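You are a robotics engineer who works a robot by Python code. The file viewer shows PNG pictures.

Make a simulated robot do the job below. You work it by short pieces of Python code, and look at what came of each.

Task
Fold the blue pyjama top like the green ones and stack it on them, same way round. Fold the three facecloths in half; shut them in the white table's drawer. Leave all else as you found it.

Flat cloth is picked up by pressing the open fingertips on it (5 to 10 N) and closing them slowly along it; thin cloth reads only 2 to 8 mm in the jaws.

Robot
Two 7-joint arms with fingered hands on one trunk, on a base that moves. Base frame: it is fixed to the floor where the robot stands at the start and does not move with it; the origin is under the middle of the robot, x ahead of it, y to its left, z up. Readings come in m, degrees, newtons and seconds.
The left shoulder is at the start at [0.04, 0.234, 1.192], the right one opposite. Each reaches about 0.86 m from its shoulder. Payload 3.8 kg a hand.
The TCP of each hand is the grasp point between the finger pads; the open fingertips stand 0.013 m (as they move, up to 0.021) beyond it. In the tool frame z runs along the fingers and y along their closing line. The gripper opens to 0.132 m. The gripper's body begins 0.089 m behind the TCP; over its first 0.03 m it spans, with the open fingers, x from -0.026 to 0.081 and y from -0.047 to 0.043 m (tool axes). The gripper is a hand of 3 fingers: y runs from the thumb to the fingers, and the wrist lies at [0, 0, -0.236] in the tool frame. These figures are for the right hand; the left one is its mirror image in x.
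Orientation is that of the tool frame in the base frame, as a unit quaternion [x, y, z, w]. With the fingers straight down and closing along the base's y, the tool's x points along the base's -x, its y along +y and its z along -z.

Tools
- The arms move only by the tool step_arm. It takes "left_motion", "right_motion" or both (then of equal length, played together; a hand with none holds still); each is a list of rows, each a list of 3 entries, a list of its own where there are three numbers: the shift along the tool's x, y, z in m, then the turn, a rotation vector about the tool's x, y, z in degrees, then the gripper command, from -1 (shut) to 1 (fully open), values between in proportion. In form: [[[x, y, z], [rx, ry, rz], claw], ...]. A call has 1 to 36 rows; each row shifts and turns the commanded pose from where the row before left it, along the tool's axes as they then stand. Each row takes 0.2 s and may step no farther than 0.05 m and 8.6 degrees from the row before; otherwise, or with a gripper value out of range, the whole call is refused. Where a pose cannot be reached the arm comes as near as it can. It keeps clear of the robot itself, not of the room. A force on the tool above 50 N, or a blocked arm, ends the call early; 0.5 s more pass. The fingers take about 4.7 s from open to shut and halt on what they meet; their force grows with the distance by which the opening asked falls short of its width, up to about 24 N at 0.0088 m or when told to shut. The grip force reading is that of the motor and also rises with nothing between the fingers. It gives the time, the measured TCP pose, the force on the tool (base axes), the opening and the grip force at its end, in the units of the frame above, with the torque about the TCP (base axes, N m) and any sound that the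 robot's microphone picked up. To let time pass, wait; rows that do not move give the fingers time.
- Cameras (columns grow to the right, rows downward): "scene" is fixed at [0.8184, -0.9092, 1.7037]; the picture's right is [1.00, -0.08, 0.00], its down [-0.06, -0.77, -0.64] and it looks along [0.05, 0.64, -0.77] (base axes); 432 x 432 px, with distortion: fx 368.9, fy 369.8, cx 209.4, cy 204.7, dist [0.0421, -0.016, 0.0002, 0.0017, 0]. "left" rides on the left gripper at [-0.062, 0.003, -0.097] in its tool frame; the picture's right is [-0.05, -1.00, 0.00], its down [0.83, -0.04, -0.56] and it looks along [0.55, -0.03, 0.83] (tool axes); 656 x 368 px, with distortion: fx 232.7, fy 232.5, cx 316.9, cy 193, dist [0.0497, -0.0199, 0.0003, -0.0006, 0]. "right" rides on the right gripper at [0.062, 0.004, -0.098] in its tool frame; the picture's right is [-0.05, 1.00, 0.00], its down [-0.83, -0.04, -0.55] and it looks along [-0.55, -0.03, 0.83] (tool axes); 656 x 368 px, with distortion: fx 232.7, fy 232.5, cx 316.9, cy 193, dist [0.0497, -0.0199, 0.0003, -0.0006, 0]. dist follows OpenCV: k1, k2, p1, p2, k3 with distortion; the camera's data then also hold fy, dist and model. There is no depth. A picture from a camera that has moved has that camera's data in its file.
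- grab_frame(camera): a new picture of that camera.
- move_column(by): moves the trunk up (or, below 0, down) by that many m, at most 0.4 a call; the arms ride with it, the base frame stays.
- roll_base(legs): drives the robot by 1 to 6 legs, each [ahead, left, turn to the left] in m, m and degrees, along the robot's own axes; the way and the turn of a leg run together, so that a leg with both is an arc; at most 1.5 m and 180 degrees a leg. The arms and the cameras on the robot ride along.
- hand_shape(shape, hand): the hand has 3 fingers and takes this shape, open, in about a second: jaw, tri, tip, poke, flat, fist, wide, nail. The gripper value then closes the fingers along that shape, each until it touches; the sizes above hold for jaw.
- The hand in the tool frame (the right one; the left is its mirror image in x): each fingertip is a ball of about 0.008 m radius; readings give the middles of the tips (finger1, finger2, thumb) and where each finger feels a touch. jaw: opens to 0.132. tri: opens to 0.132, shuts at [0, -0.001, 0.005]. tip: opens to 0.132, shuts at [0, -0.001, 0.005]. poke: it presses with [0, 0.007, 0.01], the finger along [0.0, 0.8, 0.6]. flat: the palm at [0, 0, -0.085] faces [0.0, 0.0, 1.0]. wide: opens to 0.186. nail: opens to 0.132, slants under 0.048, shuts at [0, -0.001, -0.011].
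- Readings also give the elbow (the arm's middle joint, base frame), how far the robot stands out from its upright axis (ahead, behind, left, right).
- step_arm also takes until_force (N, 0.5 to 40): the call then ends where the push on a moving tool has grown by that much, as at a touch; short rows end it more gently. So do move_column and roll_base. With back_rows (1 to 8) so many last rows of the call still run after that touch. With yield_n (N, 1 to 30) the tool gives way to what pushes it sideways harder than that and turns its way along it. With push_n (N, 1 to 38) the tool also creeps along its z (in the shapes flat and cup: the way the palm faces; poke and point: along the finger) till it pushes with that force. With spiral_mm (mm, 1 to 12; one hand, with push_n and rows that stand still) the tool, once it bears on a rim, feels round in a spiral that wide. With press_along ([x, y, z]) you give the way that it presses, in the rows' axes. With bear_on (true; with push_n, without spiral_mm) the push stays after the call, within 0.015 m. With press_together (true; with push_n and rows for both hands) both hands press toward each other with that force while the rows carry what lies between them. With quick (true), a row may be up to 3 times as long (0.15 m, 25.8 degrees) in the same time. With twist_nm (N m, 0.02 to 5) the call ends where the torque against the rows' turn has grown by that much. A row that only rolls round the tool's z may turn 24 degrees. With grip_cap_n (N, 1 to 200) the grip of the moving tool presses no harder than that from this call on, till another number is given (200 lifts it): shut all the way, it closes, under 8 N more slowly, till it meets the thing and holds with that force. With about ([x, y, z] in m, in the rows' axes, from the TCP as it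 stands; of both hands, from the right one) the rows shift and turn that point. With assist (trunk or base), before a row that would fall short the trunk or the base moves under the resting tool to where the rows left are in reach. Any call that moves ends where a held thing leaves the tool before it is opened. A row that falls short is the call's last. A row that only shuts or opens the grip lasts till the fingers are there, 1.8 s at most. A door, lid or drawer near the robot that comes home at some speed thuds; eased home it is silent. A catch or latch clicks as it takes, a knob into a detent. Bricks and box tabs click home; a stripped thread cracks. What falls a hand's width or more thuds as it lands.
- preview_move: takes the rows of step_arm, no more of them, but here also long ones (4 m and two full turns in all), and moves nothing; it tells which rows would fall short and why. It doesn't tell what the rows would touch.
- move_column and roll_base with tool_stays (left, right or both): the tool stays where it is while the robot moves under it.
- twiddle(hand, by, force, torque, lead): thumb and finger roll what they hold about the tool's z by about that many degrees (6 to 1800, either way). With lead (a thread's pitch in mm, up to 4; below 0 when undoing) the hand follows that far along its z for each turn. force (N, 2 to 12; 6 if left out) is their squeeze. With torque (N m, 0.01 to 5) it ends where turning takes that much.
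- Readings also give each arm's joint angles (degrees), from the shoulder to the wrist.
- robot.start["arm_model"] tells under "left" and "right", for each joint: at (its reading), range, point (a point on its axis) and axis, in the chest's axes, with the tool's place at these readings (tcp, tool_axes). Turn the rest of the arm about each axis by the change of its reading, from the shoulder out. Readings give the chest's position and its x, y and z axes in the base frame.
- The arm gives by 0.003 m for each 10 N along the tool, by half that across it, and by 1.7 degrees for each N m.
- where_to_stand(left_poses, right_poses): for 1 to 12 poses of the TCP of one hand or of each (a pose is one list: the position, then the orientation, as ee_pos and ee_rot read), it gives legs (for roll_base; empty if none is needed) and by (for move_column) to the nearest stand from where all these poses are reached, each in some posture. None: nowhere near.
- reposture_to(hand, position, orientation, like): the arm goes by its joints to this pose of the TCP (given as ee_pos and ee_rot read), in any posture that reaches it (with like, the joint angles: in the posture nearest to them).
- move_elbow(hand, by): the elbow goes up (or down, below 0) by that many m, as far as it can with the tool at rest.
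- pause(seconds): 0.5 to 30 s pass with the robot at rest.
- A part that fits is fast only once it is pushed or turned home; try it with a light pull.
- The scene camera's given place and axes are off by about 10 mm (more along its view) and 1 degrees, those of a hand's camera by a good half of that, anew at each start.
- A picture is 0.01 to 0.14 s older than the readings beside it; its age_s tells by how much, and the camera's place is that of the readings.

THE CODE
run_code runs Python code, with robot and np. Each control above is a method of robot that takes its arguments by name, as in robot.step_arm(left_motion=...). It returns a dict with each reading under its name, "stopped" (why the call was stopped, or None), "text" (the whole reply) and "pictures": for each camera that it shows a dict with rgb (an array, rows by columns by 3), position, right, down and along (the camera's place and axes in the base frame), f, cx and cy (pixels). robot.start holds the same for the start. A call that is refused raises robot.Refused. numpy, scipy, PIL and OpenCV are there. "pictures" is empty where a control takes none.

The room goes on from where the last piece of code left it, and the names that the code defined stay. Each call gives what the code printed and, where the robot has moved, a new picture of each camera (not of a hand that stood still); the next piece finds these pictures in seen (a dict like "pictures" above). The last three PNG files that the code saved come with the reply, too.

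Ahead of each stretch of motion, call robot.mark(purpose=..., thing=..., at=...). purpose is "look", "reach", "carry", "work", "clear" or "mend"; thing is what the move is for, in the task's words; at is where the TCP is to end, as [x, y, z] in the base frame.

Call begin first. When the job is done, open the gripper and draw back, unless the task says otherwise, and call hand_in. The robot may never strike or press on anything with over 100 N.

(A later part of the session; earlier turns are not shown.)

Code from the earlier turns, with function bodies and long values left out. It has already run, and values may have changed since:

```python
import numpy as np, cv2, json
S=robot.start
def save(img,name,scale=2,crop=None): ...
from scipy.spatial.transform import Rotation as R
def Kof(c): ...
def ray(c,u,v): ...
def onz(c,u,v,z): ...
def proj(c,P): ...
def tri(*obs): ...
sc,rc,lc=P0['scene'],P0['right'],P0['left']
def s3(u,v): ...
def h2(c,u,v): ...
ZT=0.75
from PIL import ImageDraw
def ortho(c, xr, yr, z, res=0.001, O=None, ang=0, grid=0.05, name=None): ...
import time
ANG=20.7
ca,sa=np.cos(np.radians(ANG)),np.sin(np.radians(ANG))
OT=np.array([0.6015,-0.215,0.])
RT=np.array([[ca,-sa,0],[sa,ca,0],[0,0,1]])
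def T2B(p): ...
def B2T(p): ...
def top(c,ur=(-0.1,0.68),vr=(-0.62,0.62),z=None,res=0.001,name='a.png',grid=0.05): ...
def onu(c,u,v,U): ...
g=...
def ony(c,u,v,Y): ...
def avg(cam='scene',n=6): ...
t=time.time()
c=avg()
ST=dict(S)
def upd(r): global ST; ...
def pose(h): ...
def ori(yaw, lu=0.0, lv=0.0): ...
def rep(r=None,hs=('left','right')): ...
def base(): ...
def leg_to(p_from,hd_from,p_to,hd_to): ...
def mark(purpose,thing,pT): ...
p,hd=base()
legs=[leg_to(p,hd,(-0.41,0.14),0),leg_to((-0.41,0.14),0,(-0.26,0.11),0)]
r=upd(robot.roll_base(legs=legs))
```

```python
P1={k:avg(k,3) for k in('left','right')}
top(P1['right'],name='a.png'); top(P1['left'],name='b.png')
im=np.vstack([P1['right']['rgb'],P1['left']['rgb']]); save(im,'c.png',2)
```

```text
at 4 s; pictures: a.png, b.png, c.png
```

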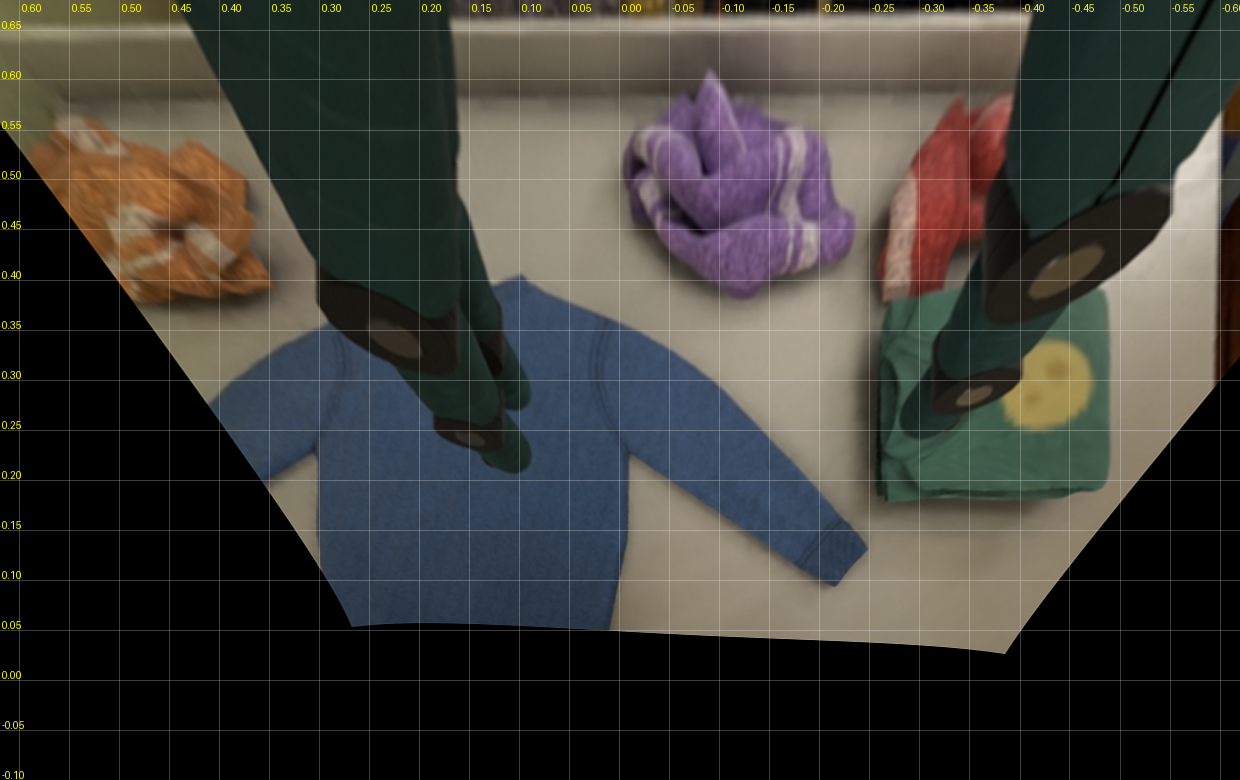

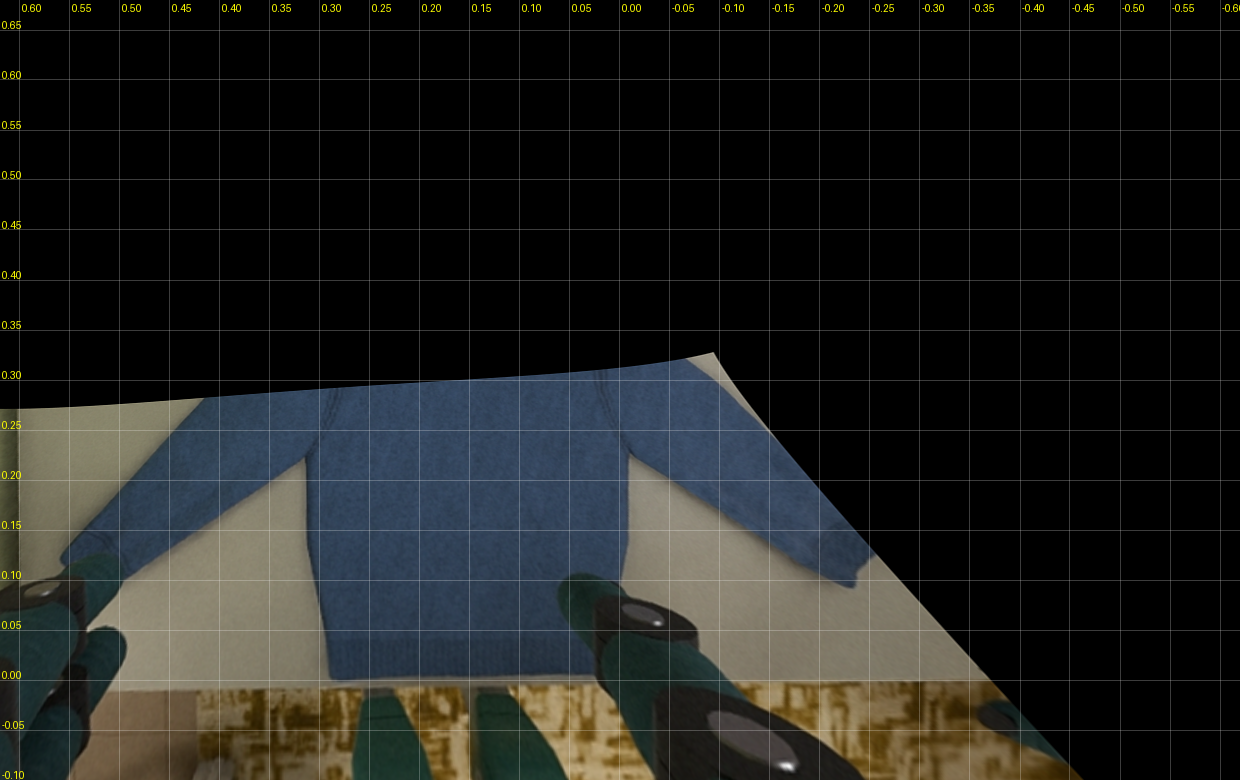

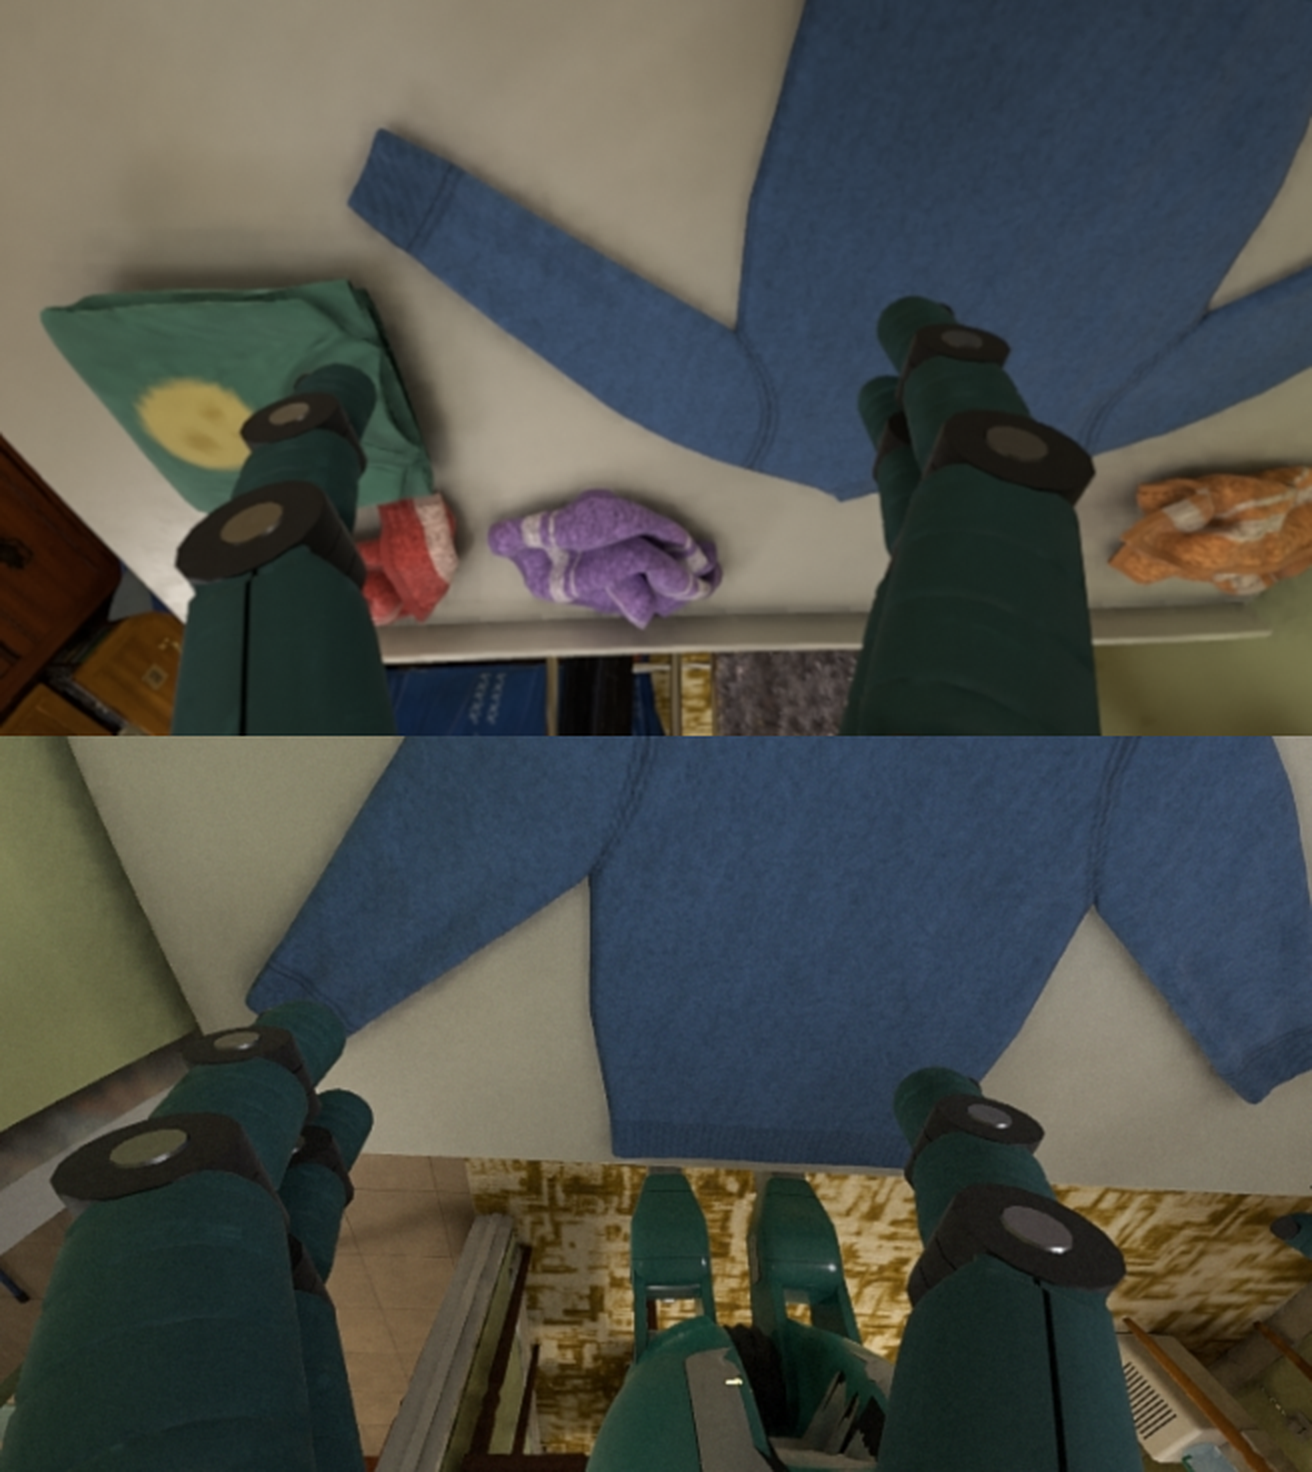

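```python
from scipy.interpolate import CubicSpline, PchipInterpolator
from scipy.spatial.transform import Slerp
GR={'left':1.0,'right':1.0}
def gv(w): return float(np.clip(w/0.066-1,-1,1))
def path(h,keys,n=None,step=0.03,rstep=7.0,w=None,start=None,ease=True):
    """keys: list of (p,M or None). smooth curve through them. returns list of (p,M,g)"""
    p0,M0=pose(h) if start is None else start[:2]
    Ps=[np.array(p0)];Ms=[M0]
    for k in keys:
        Ps.append(np.array(k[0],float)); Ms.append(Ms[-1] if len(k)<2 or k[1] is None else k[1])
    Ps=np.array(Ps);Rs=R.from_matrix(np.array(Ms))
    d=[max(np.linalg.norm(Ps[i+1]-Ps[i])/step,np.degrees((Rs[i].inv()*Rs[i+1]).magnitude())/rstep,1e-3) for i in range(len(Ps)-1)]
    s=np.r_[0,np.cumsum(d)]
    f=PchipInterpolator(s,Ps) if len(s)>2 else (lambda t:Ps[0]+np.outer(t/s[-1],Ps[1]-Ps[0]))
    if n is None: n=max(1,int(np.ceil(s[-1]))+(2 if ease and s[-1]>2 else 0))
    t=np.arange(1,n+1)/n
    if ease and n>4:
        v=np.ones(n); v[0]=v[-1]=0.4; v[1]=v[-2]=0.8; t=np.cumsum(v)/v.sum()
    t=np.clip(t*s[-1],0,s[-1]); PP=f(t); MM=Slerp(s,Rs)(t).as_matrix()
    g=GR[h] if start is None or len(start)<3 else start[2]
    if w is not None: g=gv(w)
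    return [(PP[i],MM[i],g) for i in range(n)]
def rows_of(h,pl):
    p,M=pose(h);out=[]
    for q,N,g in pl:
        out.append([[float(x) for x in M.T@(q-p)],[float(x) for x in np.degrees(R.from_matrix(M.T@N).as_rotvec())],float(g)]);p,M=q,N
    return out
def mk(L,Rr):
    a={}
    if L and Rr:
        n=max(len(L),len(Rr)); L=L+[L[-1]]*(n-len(L)); Rr=Rr+[Rr[-1]]*(n-len(Rr))
    if L: a['left_motion']=rows_of('left',L)
    if Rr: a['right_motion']=rows_of('right',Rr)
    return a
def prev(L=None,Rr=None):
    r=robot.preview_move(**mk(L,Rr)); print('preview:',r['text']); return r
LAST=None
def go(L=None,Rr=None,show=True,**kw):
    global LAST
    r=upd(robot.step_arm(**mk(L,Rr),**kw)); LAST=r
    if L: GR['left']=L[-1][2]
    if Rr: GR['right']=Rr[-1][2]
    if show:
        rep(r,[h for h,x in(('left',L),('right',Rr)) if x])
        ex=[l for l in r['text'].split('\n') if not any(l.startswith(k) for k in('clock','left_','right_','trunk','robot x','stands','chest'))]
        if ex: print(ex)
    return r
Rr=path('right',[((0.131,-0.185,0.87),ori(135)),((0.131,-0.202,0.79),ori(141))],n=16,w=0.045)
L=path('left',[((0.10,0.46,0.95),ori(45,0,12))],n=16,w=0.045)
r=prev(L,Rr); print(r.keys())
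# full fold path check
pl=Rr[-1:]+[((0.13,-0.05,0.95),ori(170),-1),((0.13,0.15,0.95),ori(190,0,10),-1),((0.13,0.33,0.79),ori(200,0,15),-1),((0.045,0.125,0.79),ori(100),-1)]
pl=[(np.array(a),b,c) for a,b,c in pl]
prev(None,pl)
```

```text
preview: every row is in reach
left fingertips at the last pose, as now bent (base frame): [[0.574, 0.313, 0.954], [0.553, 0.323, 0.958], [0.501, 0.184, 0.935]]
right fingertips at the last pose, as now bent (base frame): [[0.722, -0.346, 0.785], [0.73, -0.323, 0.785], [0.867, -0.381, 0.786]]
dict_keys(['stopped', 'text', 'every row is in reach', 'left fingertips at the last pose, as now bent (base frame)', 'right fingertips at the last pose, as now bent (base frame)', 'pictures'])
preview: every row is in reach
right fingertips at the last pose, as now bent (base frame): [[0.552, -0.025, 0.785], [0.573, -0.013, 0.785], [0.638, -0.147, 0.786]]
at 4 s; pictures: scene
```

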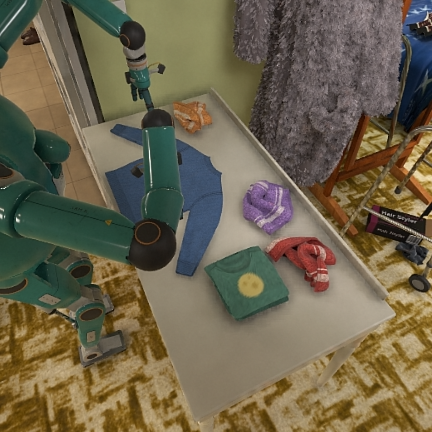

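```python
AM=S['arm_model']
def fk(h,q):
    m=AM[h]; Rm=np.eye(3); t=np.zeros(3); pts=[];axs=[]
    for i in range(7):
        p=Rm@np.array(m['point'][i])+t; a=Rm@np.array(m['axis'][i]); pts.append(p);axs.append(a)
        D=R.from_rotvec(a/np.linalg.norm(a)*np.radians(q[i]-m['at'][i])).as_matrix(); Rm=D@Rm; t=D@(t-p)+p
    return Rm@np.array(m['tcp'])+t, Rm@np.array(m['tool_axes']).T, np.array(pts), np.array(axs)
def chest(dv=(0,0,0)):
    return B2T(ST['chest position'])+np.array(dv), RT.T@np.array(ST['chest axes']).T
def fkT(h,q,dv=(0,0,0)):
    c,C=chest(dv); p,M,pts,ax=fk(h,q); return c+C@p, C@M, c+pts@C.T, ax@C.T
for h in('left','right'):
    p,M,pts,ax=fkT(h,ST[h+'_joint angles']); print(p,pose(h)[0],np.abs(M-pose(h)[1]).max(),pts[3],np.linalg.norm(pts[3]-pts[1]),np.linalg.norm(pts[5]-pts[3]))
def ik(h,q,p,M,dv=(0,0,0),it=30):
    q=np.array(q,float); lo,hi=np.array(AM[h]['range']).T
    for k in range(it):
        P,N,pts,ax=fkT(h,q,dv); e=np.r_[p-P,0.2*R.from_matrix(M@N.T).as_rotvec()]
        if np.linalg.norm(e)<3e-4: break
        J=np.vstack([np.cross(ax,P-pts).T,0.2*ax.T]); dq=J.T@np.linalg.solve(J@J.T+2e-4*np.eye(6),e)
        q=np.clip(q+np.clip(np.degrees(dq),-8,8),lo+2,hi-2)
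    return q,np.linalg.norm(e),pts
def sim(h,pl,dv=(0,0,0),every=3,q=None):
    q=ST[h+'_joint angles'] if q is None else q
    for i,(p,M,g) in enumerate(pl):
        q,e,pts=ik(h,q,p,M,dv)
        if i%every==0 or i==len(pl)-1: print(i,p.round(2),'err %.3f'%e,'elb',pts[3].round(2),'wr',pts[5].round(2),q.round(0))
    return q
dv=(0,-0.07,0)
st=(pose('left')[0]+dv,pose('left')[1])
sim('left',path('left',[((0.13,0.48,0.93),ori(45,0,15)),((0.128,0.505,0.76),ori(39,0,10))],start=st),dv)
st=(pose('right')[0]+dv,pose('right')[1])
sim('right',path('right',[((0.131,-0.202,0.77),ori(141)),((0.13,-0.05,0.95),ori(170)),((0.13,0.15,0.95),ori(180,0,10)),((0.13,0.33,0.79),ori(190,0,20)),((0.045,0.125,0.79),ori(100))],start=st),dv,5)
```

```text
[0.1963 0.2849 0.9877] [0.1962 0.2848 0.9879] 0.0014417520130658203 [0.0221 0.5067 1.3249] 0.32364520446937844 0.2989947147211386
[ 0.1359 -0.0759  0.9504] [ 0.1361 -0.0755  0.9502] 0.0008634459102881686 [ 0.0114 -0.3457  1.1545] 0.3237624190770413 0.2990299271754596
0 [0.19 0.23 0.99] err 0.000 elb [0.02 0.45 1.32] wr [0.19 0.23 1.22] [ 122.   63. -109.  105.  112.  -69.  146.]
3 [0.17 0.33 0.98] err 0.000 elb [-0.03  0.51  1.32] wr [0.17 0.31 1.22] [ 121.   76. -113.  111.  106.  -73.  127.]
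6 [0.14 0.42 0.96] err 0.000 elb [-0.08  0.54  1.3 ] wr [0.15 0.38 1.2 ] [ 120.   87. -116.  114.   99.  -75.  107.]
9 [0.13 0.47 0.94] err 0.000 elb [-0.1   0.56  1.29] wr [0.13 0.42 1.17] [ 117.   91. -119.  115.   91.  -73.   91.]
12 [0.13 0.49 0.89] err 0.000 elb [-0.09  0.56  1.28] wr [0.13 0.44 1.12] [ 111.   91. -122.  113.   87.  -66.   84.]
15 [0.13 0.5  0.8 ] err 0.000 elb [-0.06  0.55  1.24] wr [0.13 0.46 1.03] [ 100.   84. -125.  105.   83.  -51.   83.]
17 [0.13 0.5  0.76] err 0.000 elb [-0.04  0.55  1.22] wr [0.13 0.46 0.99] [  94.   79. -125.  101.   83.  -45.   82.]
0 [ 0.14 -0.15  0.93] err 0.000 elb [ 0.01 -0.42  1.15] wr [ 0.13 -0.15  1.17] [ 73.  66. -55. 120.  86. -94. -23.]
5 [ 0.13 -0.2   0.79] err 0.000 elb [-0.03 -0.44  1.09] wr [ 0.13 -0.2   1.02] [ 59.  66. -65. 114.  71. -78. -64.]
10 [ 0.13 -0.17  0.82] err 0.000 elb [-0.01 -0.43  1.11] wr [ 0.13 -0.17  1.06] [ 65.  66. -66. 117.  74. -81. -85.]
15 [ 0.13 -0.05  0.95] err 0.000 elb [ 0.06 -0.34  1.16] wr [ 0.13 -0.05  1.19] [ 84.  51. -62. 116.  88. -96. -87.]
20 [0.13 0.1  0.95] err 0.000 elb [ 0.1  -0.23  1.14] wr [0.13 0.07 1.18] [ 90.  30. -64. 102.  84. -91. -87.]
25 [0.13 0.24 0.9 ] err 0.000 elb [ 0.09 -0.11  1.11] wr [0.13 0.18 1.13] [ 91.   9. -68.  79.  77. -80. -97.]
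30 [0.13 0.33 0.79] err 0.000 elb [ 0.03 -0.03  1.06] wr [0.13 0.25 1.01] [  85.  -10.  -73.   50.   73.  -63. -115.]
35 [0.11 0.31 0.79] err 0.000 elb [ 0.03 -0.03  1.06] wr [0.1  0.26 1.02] [ 85.  -9. -74.  57.  65. -71. -72.]
40 [0.08 0.23 0.79] err 0.000 elb [ 0.05 -0.09  1.04] wr [0.06 0.21 1.03] [ 79.   1. -74.  79.  60. -86. -29.]
44 [0.04 0.12 0.79] err 0.000 elb [ 0.06 -0.17  1.01] wr [0.04 0.13 1.03] [ 71.  14. -72. 101.  60. -96.  -3.]
at 4 s; pictures: none, as the robot has not moved
```

```python
mark('reach','blue pyjama top',(0.131,-0.202,0.79))
p,hd=base()
r=upd(robot.roll_base(legs=[leg_to(p,hd,(-0.26,0.02),hd)])); rep(r); print(base())
Rr=path('right',[((0.127,-0.195,0.87),ori(132)),((0.131,-0.202,0.79),ori(141))],n=16,w=0.045)
L=path('left',[((0.12,0.47,0.93),ori(55,0,18))],n=16,w=0.045)
r=go(L,Rr); print(ST['right_fingertips'],ST['left_fingertips'])
```

```text
stopped: None t 6.3 
left p [0.1983 0.1906 0.9876] z [ 0.01  0.   -1.  ] yawY 91 w 0.1319 gf 0.0 F [-0.  -0.1  0. ] elb [0.024 0.413 1.325] q [122.2, 60.5, -108.9, 104.1, 112.3, -67.9, 148.9]
right p [ 0.1381 -0.17    0.9497] z [ 0. -0. -1.] yawY 90 w 0.1319 gf 0.0 F [-0.  -0.1  0.1] elb [ 0.013 -0.439  1.154] q [75.2, 65.1, -54.2, 120.3, 88.4, -96.4, -19.0]
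(array([-0.2621,  0.0208]), 0.9000000000000021)
stopped: None t 9.9 
left p [0.1201 0.4709 0.9303] z [-0.    0.31 -0.95] yawY 54 w 0.0441 gf 0.0 F [-0.7 -0.5 -0.7] elb [-0.105  0.54   1.289] q [115.9, 92.7, -121.2, 117.0, 84.7, -74.2, 99.2]
right p [ 0.1307 -0.2016  0.7902] z [ 0. -0. -1.] yawY 141 w 0.0444 gf 0.0 F [-0.2 -0.2  0.3] elb [-0.019 -0.453  1.087] q [59.4, 63.3, -64.5, 115.0, 69.5, -80.4, -76.0]
["left joints allow a turn about the tool's z of: [270.0, -70.0]", "right joints allow a turn about the tool's z of: [270.0, -100.0]"]
[[0.0121, 0.0297, 0.0051], [-0.0126, 0.0301, 0.0049], [0.0001, -0.0306, 0.0036]] [[-0.0115, 0.03, 0.0047], [0.0115, 0.0305, 0.0053], [0.0, -0.0313, 0.0042]]
at 10 s; pictures: scene, right, left
```

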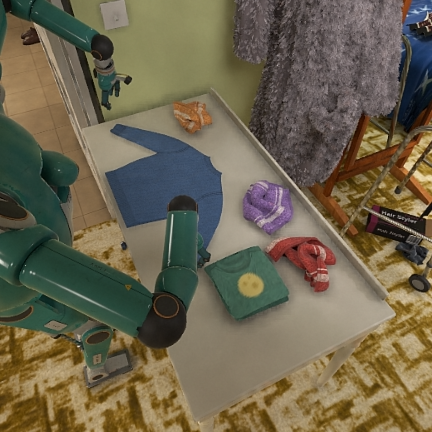

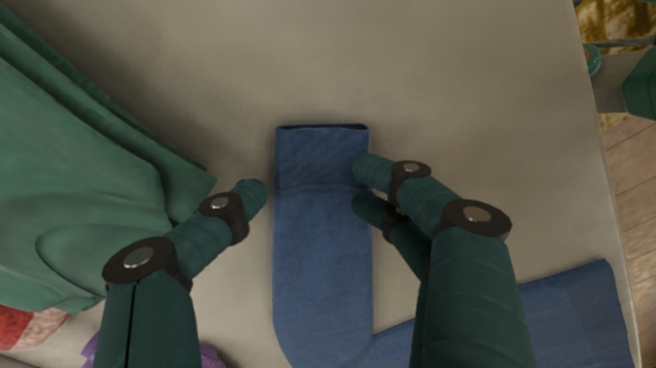

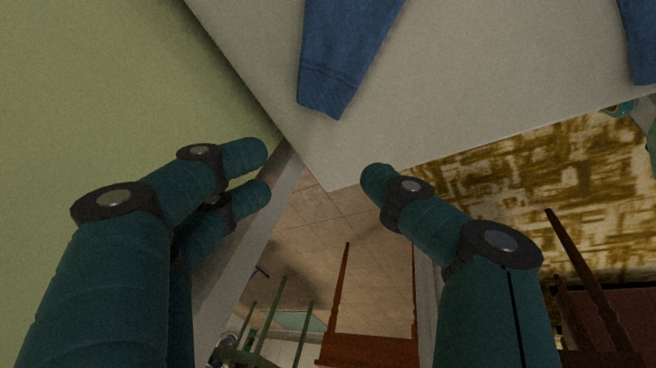

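```python
def tips(h):
    p,M=pose(h); return p+np.array(ST[h+'_fingertips'])@M.T
def topm(c,ur,vr,z=None,res=0.0004,name='a.png',pts=(),grid=0.02):
    im=top(c,ur,vr,z,res,None,grid); d=ImageDraw.Draw(im)
    for p in pts:
        x=(vr[1]-p[1])/res;y=(ur[1]-p[0])/res;rr=0.008/res; d.ellipse([x-rr,y-rr,x+rr,y+rr],outline=(255,0,0))
    if name: im.save(name)
    return im
c=seen['right']; P2=dict(seen)
topm(c,(0.02,0.26),(-0.36,-0.06),0.755,0.0003,'a.png',tips('right'))
def tT(*o):
    P,e=tri(*o); return B2T(P),e
print(tT((c,276,126),h2(P1['right'],348,203)),tT((c,368,124),h2(P1['right'],380,128)))
print(tT((c,217,179),h2(P1['right'],366,292)),tT((c,605,258),h2(rc,642,466)))
save(c['rgb'],'b.png',2)
```

```text
(array([ 0.127 , -0.2334,  0.7727]), [0.0, 0.0]) (array([ 0.0924, -0.2035,  0.7714]), [0.0003, 0.0003])
(array([ 0.173 , -0.2367,  0.7793]), [0.0032, 0.0032]) (array([0.0152, 0.0098, 0.7574]), [0.0033, 0.0033])
at 10 s; pictures: a.png, b.png
```

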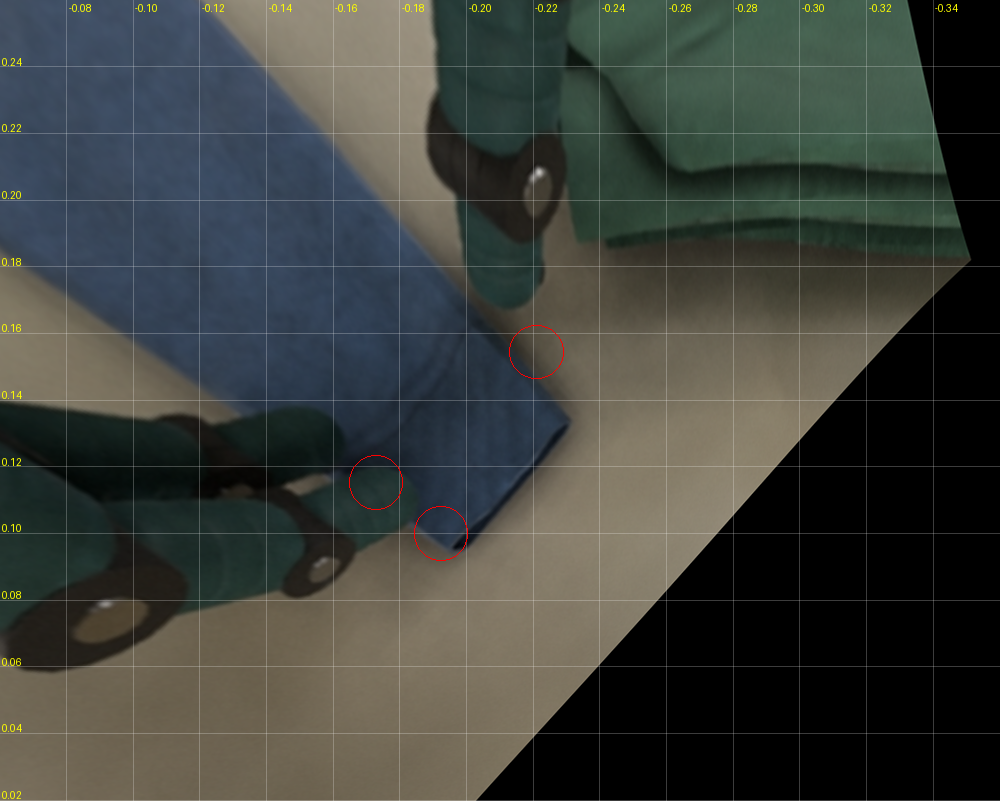

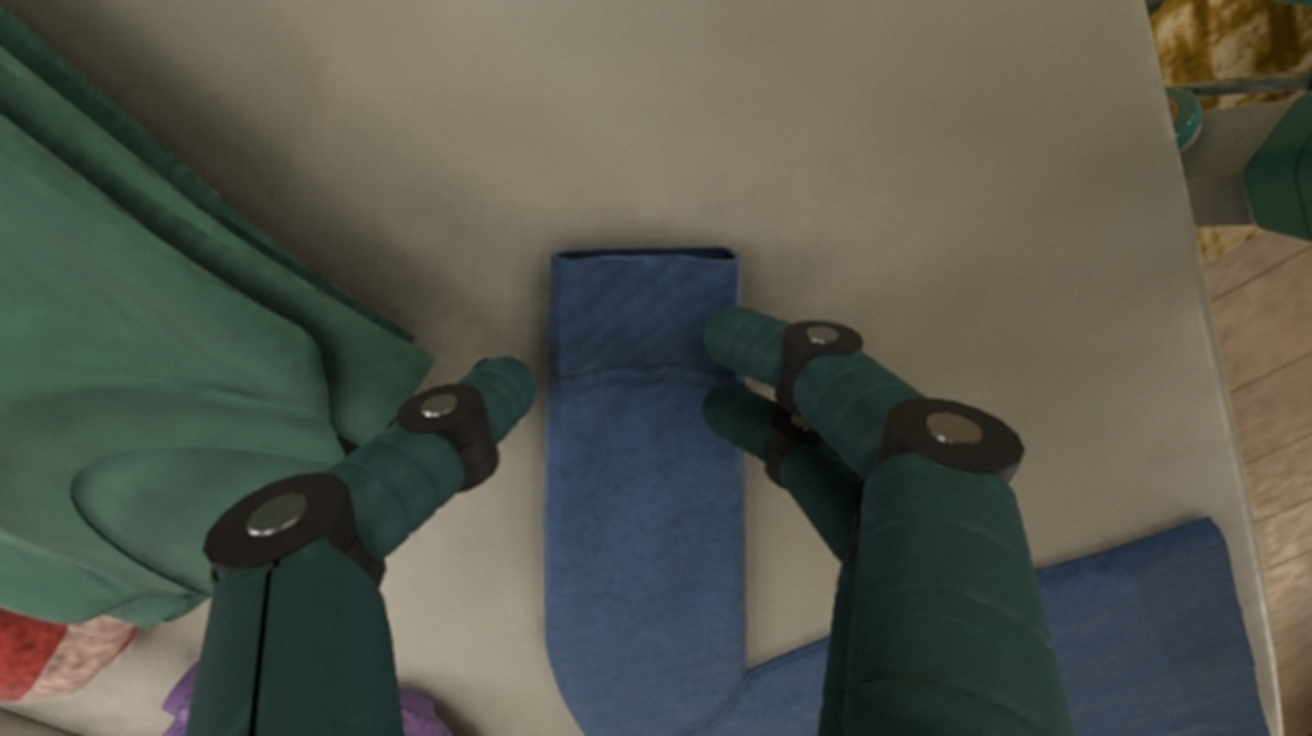

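```python
Rr=path('right',[((0.126,-0.199,0.785),ori(141))],n=1)
Rr+=path('right',[((0.126,-0.199,0.755),ori(141))],n=8,ease=False,start=Rr[-1])
r=go(None,Rr,until_force=4); print(r['text'])
```

```text
stopped: stopped in row 6 (right hand): the force on the tool changed by as much as was asked; the commanded pose now lies on the row's line, as far along as the tool got t 11.6 
right p [ 0.1258 -0.199   0.7744] z [-0.01  0.   -1.  ] yawY 141 w 0.0447 gf 0.1 F [-0.1 -0.4  1.2] elb [-0.02  -0.451  1.078] q [58.1, 62.2, -65.4, 114.1, 68.0, -79.2, -76.1]
["right joints allow a turn about the tool's z of: [270.0, -100.0]", "stopped in row 6 (right hand): the force on the tool changed by as much as was asked; the commanded pose now lies on the row's line, as far along as the tool got"]
clock: 11.6
left_ee_pos: [0.5473, 0.2679, 0.9302]
left_ee_rot: [0.125, 0.98, 0.138, -0.073]
left_wrist_force: [-0.6, -0.7, -0.6]
left_moment: [0.13, -0.08, -0.03]
left_width: 0.0441
left_finger_force: 0.0
left_shape: jaw
left_fingertips: [[-0.0115, 0.03, 0.0047], [0.0115, 0.0305, 0.0053], [0.0, -0.0313, 0.0042]]
left_joint angles: [115.9, 92.7, -121.2, 117.1, 84.6, -74.1, 98.9]
left_elbow: [0.311, 0.253, 1.289]
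right_ee_pos: [0.7895, -0.3567, 0.7744]
right_ee_rot: [-0.586, 0.811, 0.001, -0.003]
right_wrist_force: [0.0, -0.4, 1.2]
right_moment: [0.05, 0.02, 0.0]
right_width: 0.0447
right_finger_force: 0.1
right_shape: jaw
right_fingertips: [[0.0121, 0.0297, 0.0051], [-0.0126, 0.0301, 0.0049], [0.0001, -0.0306, 0.0036]]
right_joint angles: [58.1, 62.2, -65.4, 114.1, 68.0, -79.2, -76.1]
right_elbow: [0.742, -0.644, 1.0779]
right joints allow a turn about the tool's z of: [270.0, -100.0]
trunk travel left (down, up): [-0.466, 0.016]
robot x, y, heading: [0.3491, -0.2884, 21.6]
stands out: [0.46, 0.28, 0.6, 0.54]
chest position: [0.3453, -0.2886, 1.1705]
chest axes: [[0.9129, 0.3579, -0.1964], [-0.365, 0.931, 0.0], [0.1828, 0.0717, 0.9805]]
stopped in row 6 (right hand): the force on the tool changed by as much as was asked; the commanded pose now lies on the row's line, as far along as the tool got
at 12 s; pictures: scene, right
```

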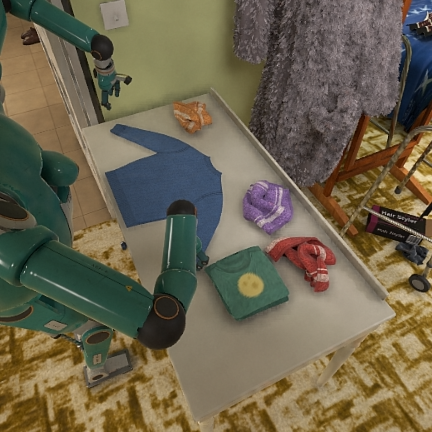

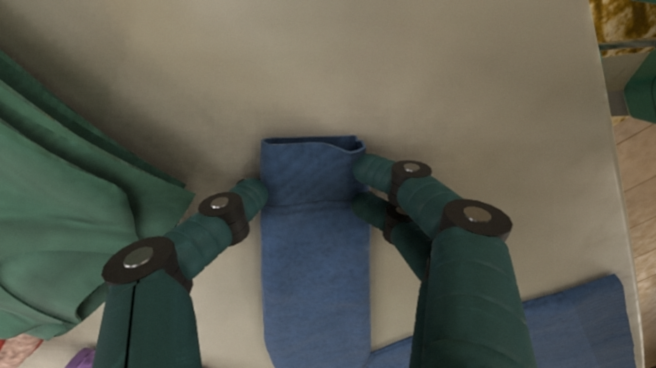

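```python
ZT=0.76
def pinch(hs,push=6,pre=2,n=None,post=2,**kw):
    pl={}
    n=n or int(np.ceil(max(ST[h+'_width'] for h in hs)/0.005))
    for h in hs:
        p,M=pose(h); g0=GR[h]
        pl[h]=[(p,M,g0)]*pre+[(p,M,g0+(-1-g0)*(i+1)/n) for i in range(n)]+[(p,M,-1)]*post
    if push: kw['push_n']=push
    return go(pl.get('left'),pl.get('right'),**kw)
mark('reach','blue pyjama top',(0.126,-0.199,0.773))
r=pinch(['right']); print(ST['right_fingertips'])
```

```text
stopped: None t 16.9 
right p [ 0.1264 -0.198   0.7715] z [-0.  0. -1.] yawY 141 w 0.0061 gf 23.8 F [-1.2  1.   6.7] elb [-0.02  -0.45   1.076] q [57.8, 62.0, -65.5, 113.8, 67.6, -78.8, -76.2]
["right joints allow a turn about the tool's z of: [270.0, -100.0]"]
[[0.0114, 0.0073, 0.0031], [-0.0118, 0.0068, 0.0024], [-0.0004, -0.0062, 0.0015]]
at 17 s; pictures: scene, right
```

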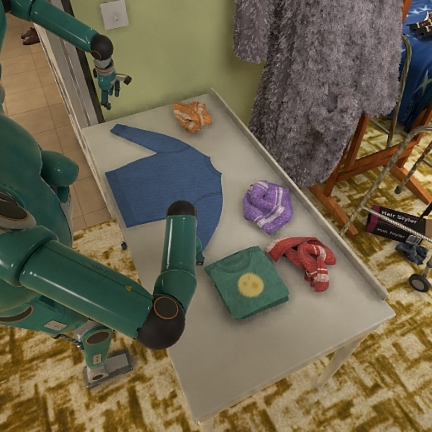

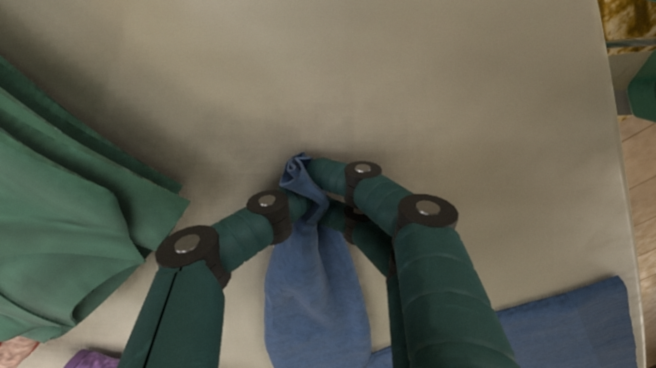

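```python
def oT(o,z): return B2T(onz(*o,z))
zc=0.766
R1,L1=P1['right'],P1['left']
pts=dict(armR=[s3(568,632),h2(R1,738,331),h2(L1,1095,905-736),h2(rc,697,605)],
 armL=[s3(471,459),h2(R1,1209,312),h2(L1,590,876-736)],
 hemL=[s3(316,519),h2(L1,613,1156-736),h2(lc,813,102)],
 hemR=[s3(382,683),h2(rc,642,466),(P2['right'],605,258)],
 neckR=[s3(665,520),h2(R1,840,500),h2(rc,835,661)],neckL=[s3(629,470)],
 cuffRA=[s3(578,829),h2(R1,348,203),(P2['right'],276,126)],
 cuffLB=[s3(331,393),h2(lc,402,83),(P2['left'],337,120)],cuffLA=[s3(352,372),h2(lc,304,27),(P2['left'],297,102),h2(L1,246,1000-736)])
for k,v in pts.items(): print(k,[oT(o,zc)[:2].round(3) for o in v], tT(*v) if len(v)>1 else '')
def s8(u,v): return (sc,190+(u+.5)/8-.5,225+(v+.5)/8-.5)
print('moon',tT(s8(487,480),h2(R1,205,424)))
print('g near right top',tT(s8(370,750),h2(R1,43,318)))
for z in(0.80,):
  for n,p in dict(nl=(112,348),fl=(548,168),fr=(792,550),nr=(370,750)).items(): print(n,oT(s8(*p),z))
for n,p in dict(nl=(247,386),nr=(590,1262),fr=(1186,943)).items(): print(n,oT(s3(*p),0.76))
print(oT(h2(lc,389,279),.76),oT((P2['left'],329,191),.76))
```

```text
armR [array([ 0.218, -0.017]), array([ 0.219, -0.01 ]), array([0.228, 0.003]), array([ 0.207, -0.014])] (array([ 0.2236, -0.0113,  0.7555]), [0.0028, 0.0037, 0.0048, 0.0076])
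armL [array([0.218, 0.287]), array([0.22 , 0.287]), array([0.225, 0.313])] (array([0.2257, 0.3123, 0.7456]), [0.0027, 0.0049, 0.0038])
hemL [array([0.017, 0.267]), array([0.013, 0.29 ]), array([0.02, 0.29])] (array([0.0148, 0.2862, 0.7557]), [0.0065, 0.0086, 0.0035])
hemR [array([0.016, 0.003]), array([0.004, 0.012]), array([ 0.022, -0.003])] (array([0.0156, 0.0096, 0.7573]), [0.0006, 0.0036, 0.0031])
neckR [array([0.389, 0.089]), array([0.386, 0.089]), array([0.375, 0.094])] (array([0.3923, 0.0936, 0.7593]), [0.0013, 0.0014, 0.0012])
neckL [array([0.387, 0.185])] 
cuffRA [array([ 0.133, -0.241]), array([ 0.128, -0.237]), array([ 0.129, -0.233])] (array([ 0.1307, -0.2367,  0.7639]), [0.0038, 0.0027, 0.0043])
cuffLB [array([0.096, 0.484]), array([0.098, 0.511]), array([0.095, 0.511])] (array([0.0961, 0.516 , 0.7478]), [0.0056, 0.0041, 0.0073])
cuffLA [array([0.133, 0.515]), array([0.135, 0.546]), array([0.133, 0.542]), array([0.131, 0.546])] (array([0.133 , 0.5488, 0.7532]), [0.0108, 0.0053, 0.0022, 0.0084])
moon (array([ 0.2515, -0.3535,  0.8093]), [0.003, 0.003])
g near right top (array([ 0.1772, -0.4143,  0.7995]), [0.0011, 0.0011])
nl [ 0.1645 -0.2492  0.8   ]
fl [ 0.3389 -0.2493  0.8   ]
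fr [ 0.3363 -0.4131  0.8   ]
nr [ 0.1782 -0.4143  0.8   ]
nl [-0.0002  0.5528  0.76  ]
nr [-0.0006 -0.5681  0.76  ]
fr [ 0.5738 -0.5662  0.76  ]
[-0.0001  0.5883  0.76  ] [0.0001 0.5805 0.76  ]
at 17 s; pictures: none, as the robot has not moved
```

```python
from scipy.optimize import least_squares
pts.update(dict(tnl=[s3(247,386),h2(lc,389,279),(P2['left'],329,191)],tnr=[s3(590,1262)],tfr=[s3(1186,943)],
  knob=[s3(371,737),h2(rc,622,393)],cuffRB=[s3(528,820),h2(R1,380,128),(P2['right'],368,124),h2(L1,1256,1102-736)],
  moon=[s8(487,480),h2(R1,205,424)],gnr=[s8(370,750),h2(R1,43,318)]))
pts['hemL'].append((P2['left'],632,85))
zp={k:0.764 for k in pts}; zp.update(tnl=.76,tnr=.76,tfr=.76,knob=None,moon=None,gnr=None)
def which(c): return 0 if c is sc else (1 if any(c is x for x in(rc,R1,P2['right'])) else 2)
def corr(c,x):
    C=np.stack([c['right'],c['down'],c['along']],1); u_,_,vt=np.linalg.svd(C); C=u_@vt
    C2=C@R.from_rotvec(x[:3]).as_matrix(); d=dict(c); d['position']=np.array(c['position'])+C@x[3:6]
    d['right'],d['down'],d['along']=C2.T; return d
names=list(pts)
X0=np.array([tri(*pts[k])[0] if len(pts[k])>1 else onz(*pts[k][0],zp[k]) for k in names])
def res(x):
    cam=x[:18].reshape(3,6);X=x[18:].reshape(-1,3);o=[]
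    for k,P in zip(names,X):
        for c,u,v in pts[k]: o+=list((proj(corr(c,cam[which(c)]),P)[0]-(u,v))/(0.7 if c is sc else 1.5))
        if zp[k]: o.append((P[2]-zp[k])/0.002)
    for i,(a,b) in enumerate([(0.012,0.008),(0.007,0.004),(0.007,0.004)]): o+=list(cam[i,:3]/a)+list(cam[i,3:]/b)
    Xd=dict(zip(names,X)); o.append(np.dot(Xd['tnl']-Xd['tnr'],Xd['tfr']-Xd['tnr'])/0.002)
    return np.array(o)
sol=least_squares(res,np.r_[np.zeros(18),X0.ravel()],loss='soft_l1')
CAM=dict(zip(('scene','right','left'),sol.x[:18].reshape(3,6))); print(CAM,np.abs(res(sol.x)).max(),sol.cost)
for k,P in zip(names,sol.x[18:].reshape(-1,3)): print(k,B2T(P))
def cc(name,c=None): return corr(seen[name] if c is None else c,CAM[name])
top(cc('scene',sc),z=0.764)
c=cc('right'); print(proj(c,np.array([T2B(t) for t in tips('right')])),proj(seen['right'],np.array([T2B(t) for t in tips('right')])))
```

```text
{'scene': array([ 0.0073, -0.0062,  0.007 ,  0.0019,  0.0007, -0.0105]), 'right': array([ 0.0032,  0.0265,  0.001 , -0.0022,  0.0005, -0.0037]), 'left': array([-0.0046, -0.0031,  0.01  , -0.0004,  0.0012,  0.0042])} 3.7861372828854667 19.363024046124384
armR [ 0.2194 -0.0014  0.7625]
armL [0.22   0.312  0.7634]
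hemL [0.0123 0.2926 0.7639]
hemR [0.0101 0.0181 0.7632]
neckR [0.3916 0.1049 0.764 ]
neckL [0.39   0.2039 0.764 ]
cuffRA [ 0.1288 -0.2326  0.7646]
cuffLB [0.0934 0.5125 0.7649]
cuffLA [0.1304 0.5447 0.7652]
tnl [-0.0032  0.5863  0.7597]
tnr [-0.006  -0.5634  0.7598]
tfr [ 0.5714 -0.5641  0.7602]
knob [-0.0174  0.0125  0.6883]
cuffRB [ 0.0911 -0.2014  0.766 ]
moon [ 0.2512 -0.3463  0.8075]
gnr [ 0.1771 -0.4072  0.7957]
[[325.631  166.5664]
 [325.4511 205.0857]
 [300.1152 189.5131]] [[327.8026 166.0043]
 [327.9666 205.707 ]
 [301.6551 189.6886]]
at 17 s; pictures: a.png
```

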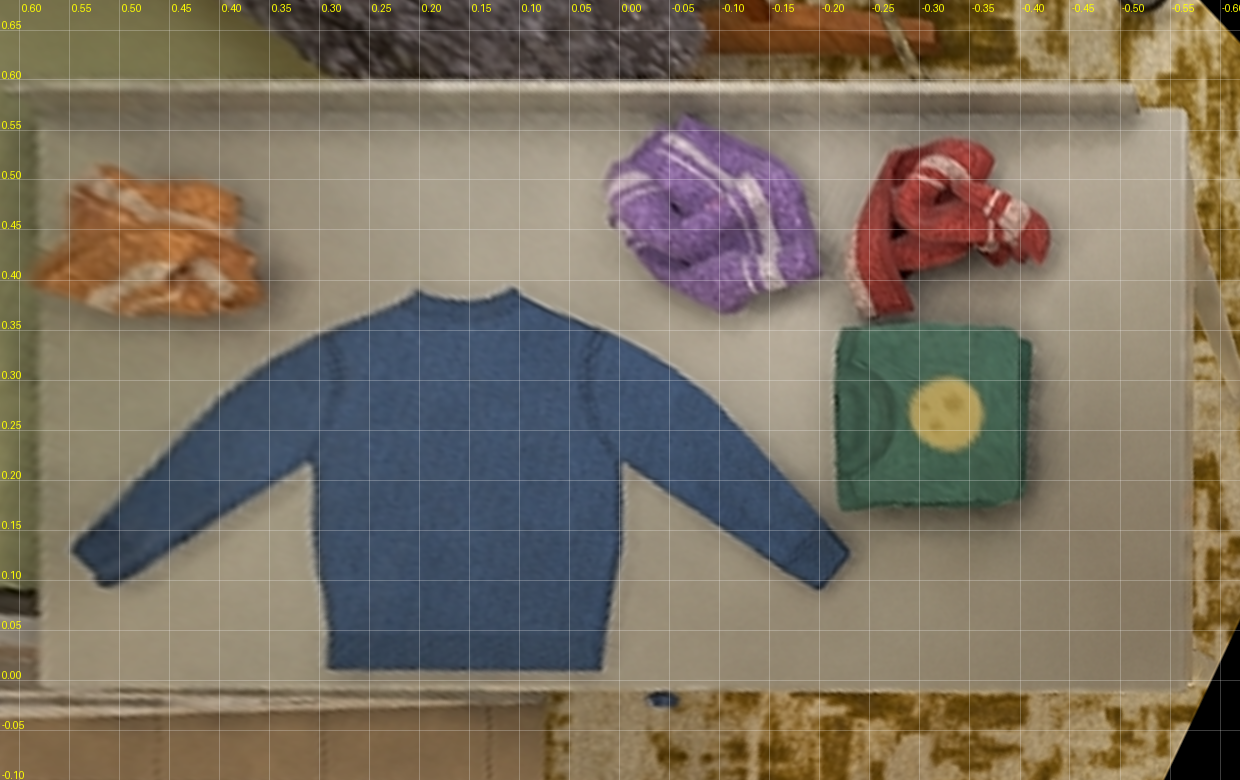

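```python
mark('work','blue pyjama top',(0.126,0.343,0.79))
Rr=path('right',[((0.127,-0.185,0.81),ori(143)),((0.13,-0.11,0.885),ori(152)),((0.13,0.0,0.925),ori(165,0,5)),((0.13,0.12,0.925),ori(178,0,12)),((0.128,0.25,0.87),ori(192,0,20)),((0.126,0.343,0.79),ori(200,0,27))],step=0.024)
print(len(Rr)); sim('right',Rr,every=6); r=prev(None,Rr)
if 'every row' in r['text']: r=go(None,Rr); top(cc('scene',avg()),z=0.764)
```

```text
29
0 [ 0.13 -0.2   0.78] err 0.000 elb [-0.02 -0.45  1.08] wr [ 0.13 -0.2   1.02] [ 59.  62. -65. 115.  68. -80. -76.]
6 [ 0.13 -0.11  0.88] err 0.000 elb [ 0.04 -0.4   1.11] wr [ 0.13 -0.11  1.12] [ 73.  54. -62. 118.  79. -93. -74.]
12 [0.13 0.02 0.92] err 0.000 elb [ 0.09 -0.3   1.12] wr [ 0.13 -0.    1.16] [ 83.  36. -62. 109.  81. -93. -80.]
18 [0.13 0.16 0.92] err 0.000 elb [ 0.09 -0.19  1.11] wr [0.13 0.1  1.14] [ 87.  18. -64.  92.  76. -84. -94.]
24 [0.13 0.29 0.84] err 0.000 elb [ 0.06 -0.09  1.07] wr [0.13 0.2  1.06] [  85.   -1.  -69.   66.   70.  -68. -113.]
28 [0.13 0.34 0.79] err 0.000 elb [ 0.02 -0.04  1.05] wr [0.13 0.24 1.  ] [  83.  -13.  -69.   45.   71.  -57. -129.]
preview: every row is in reach
right fingertips at the last pose, as now bent (base frame): [[0.6, 0.139, 0.778], [0.585, 0.154, 0.788], [0.603, 0.154, 0.787]]
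stopped: None t 23.1 
right p [0.1258 0.3421 0.7864] z [-0.    0.45 -0.89] yawY -162 w 0.0058 gf 24.4 F [-0.2  0.6  0. ] elb [ 0.019 -0.04   1.049] q [82.1, -13.6, -68.7, 44.6, 70.0, -56.9, -129.2]
["right joints allow a turn about the tool's z of: [250.0, -40.0]"]
at 23 s; pictures: scene, right, a.png
```

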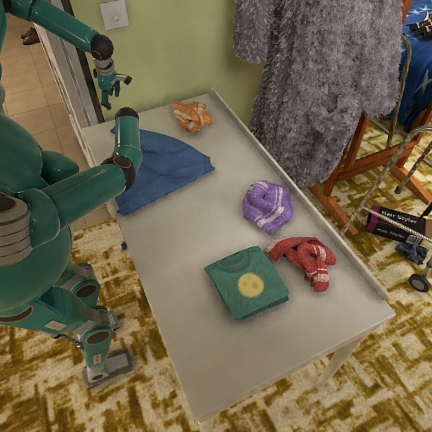

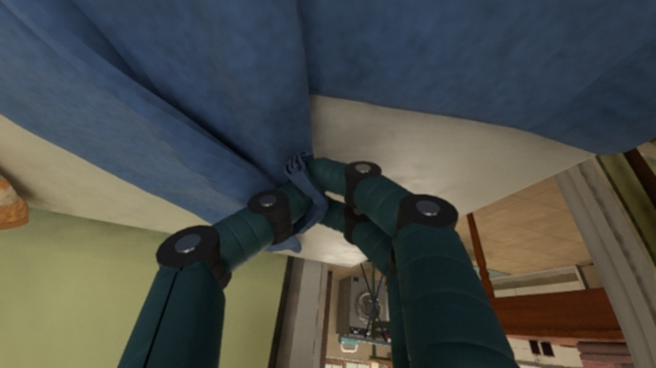

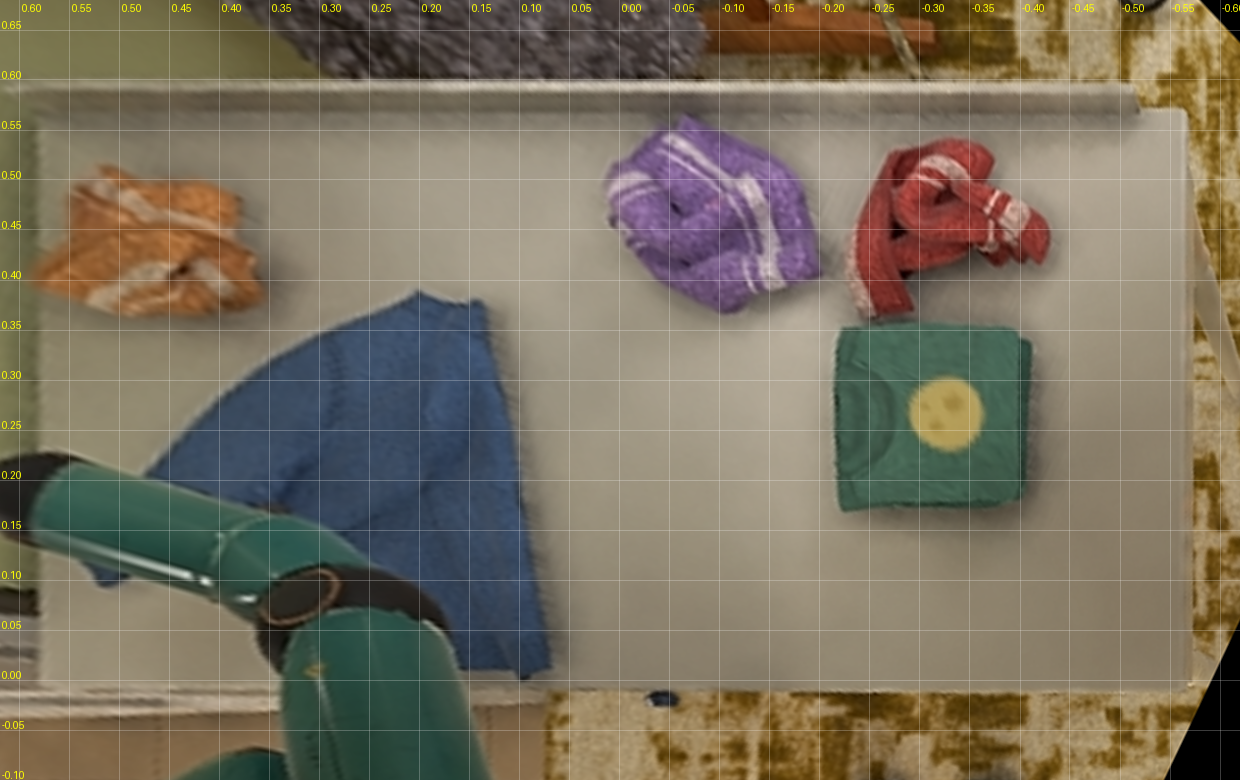

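```python
c=avg(); save(c['rgb'],'a.png',8,(95,105,235,230))
l=avg('left',3); save(l['rgb'],'b.png',2)
save(seen['right']['rgb'],'c.png',2)
```

```text
at 23 s; pictures: a.png, b.png, c.png
```

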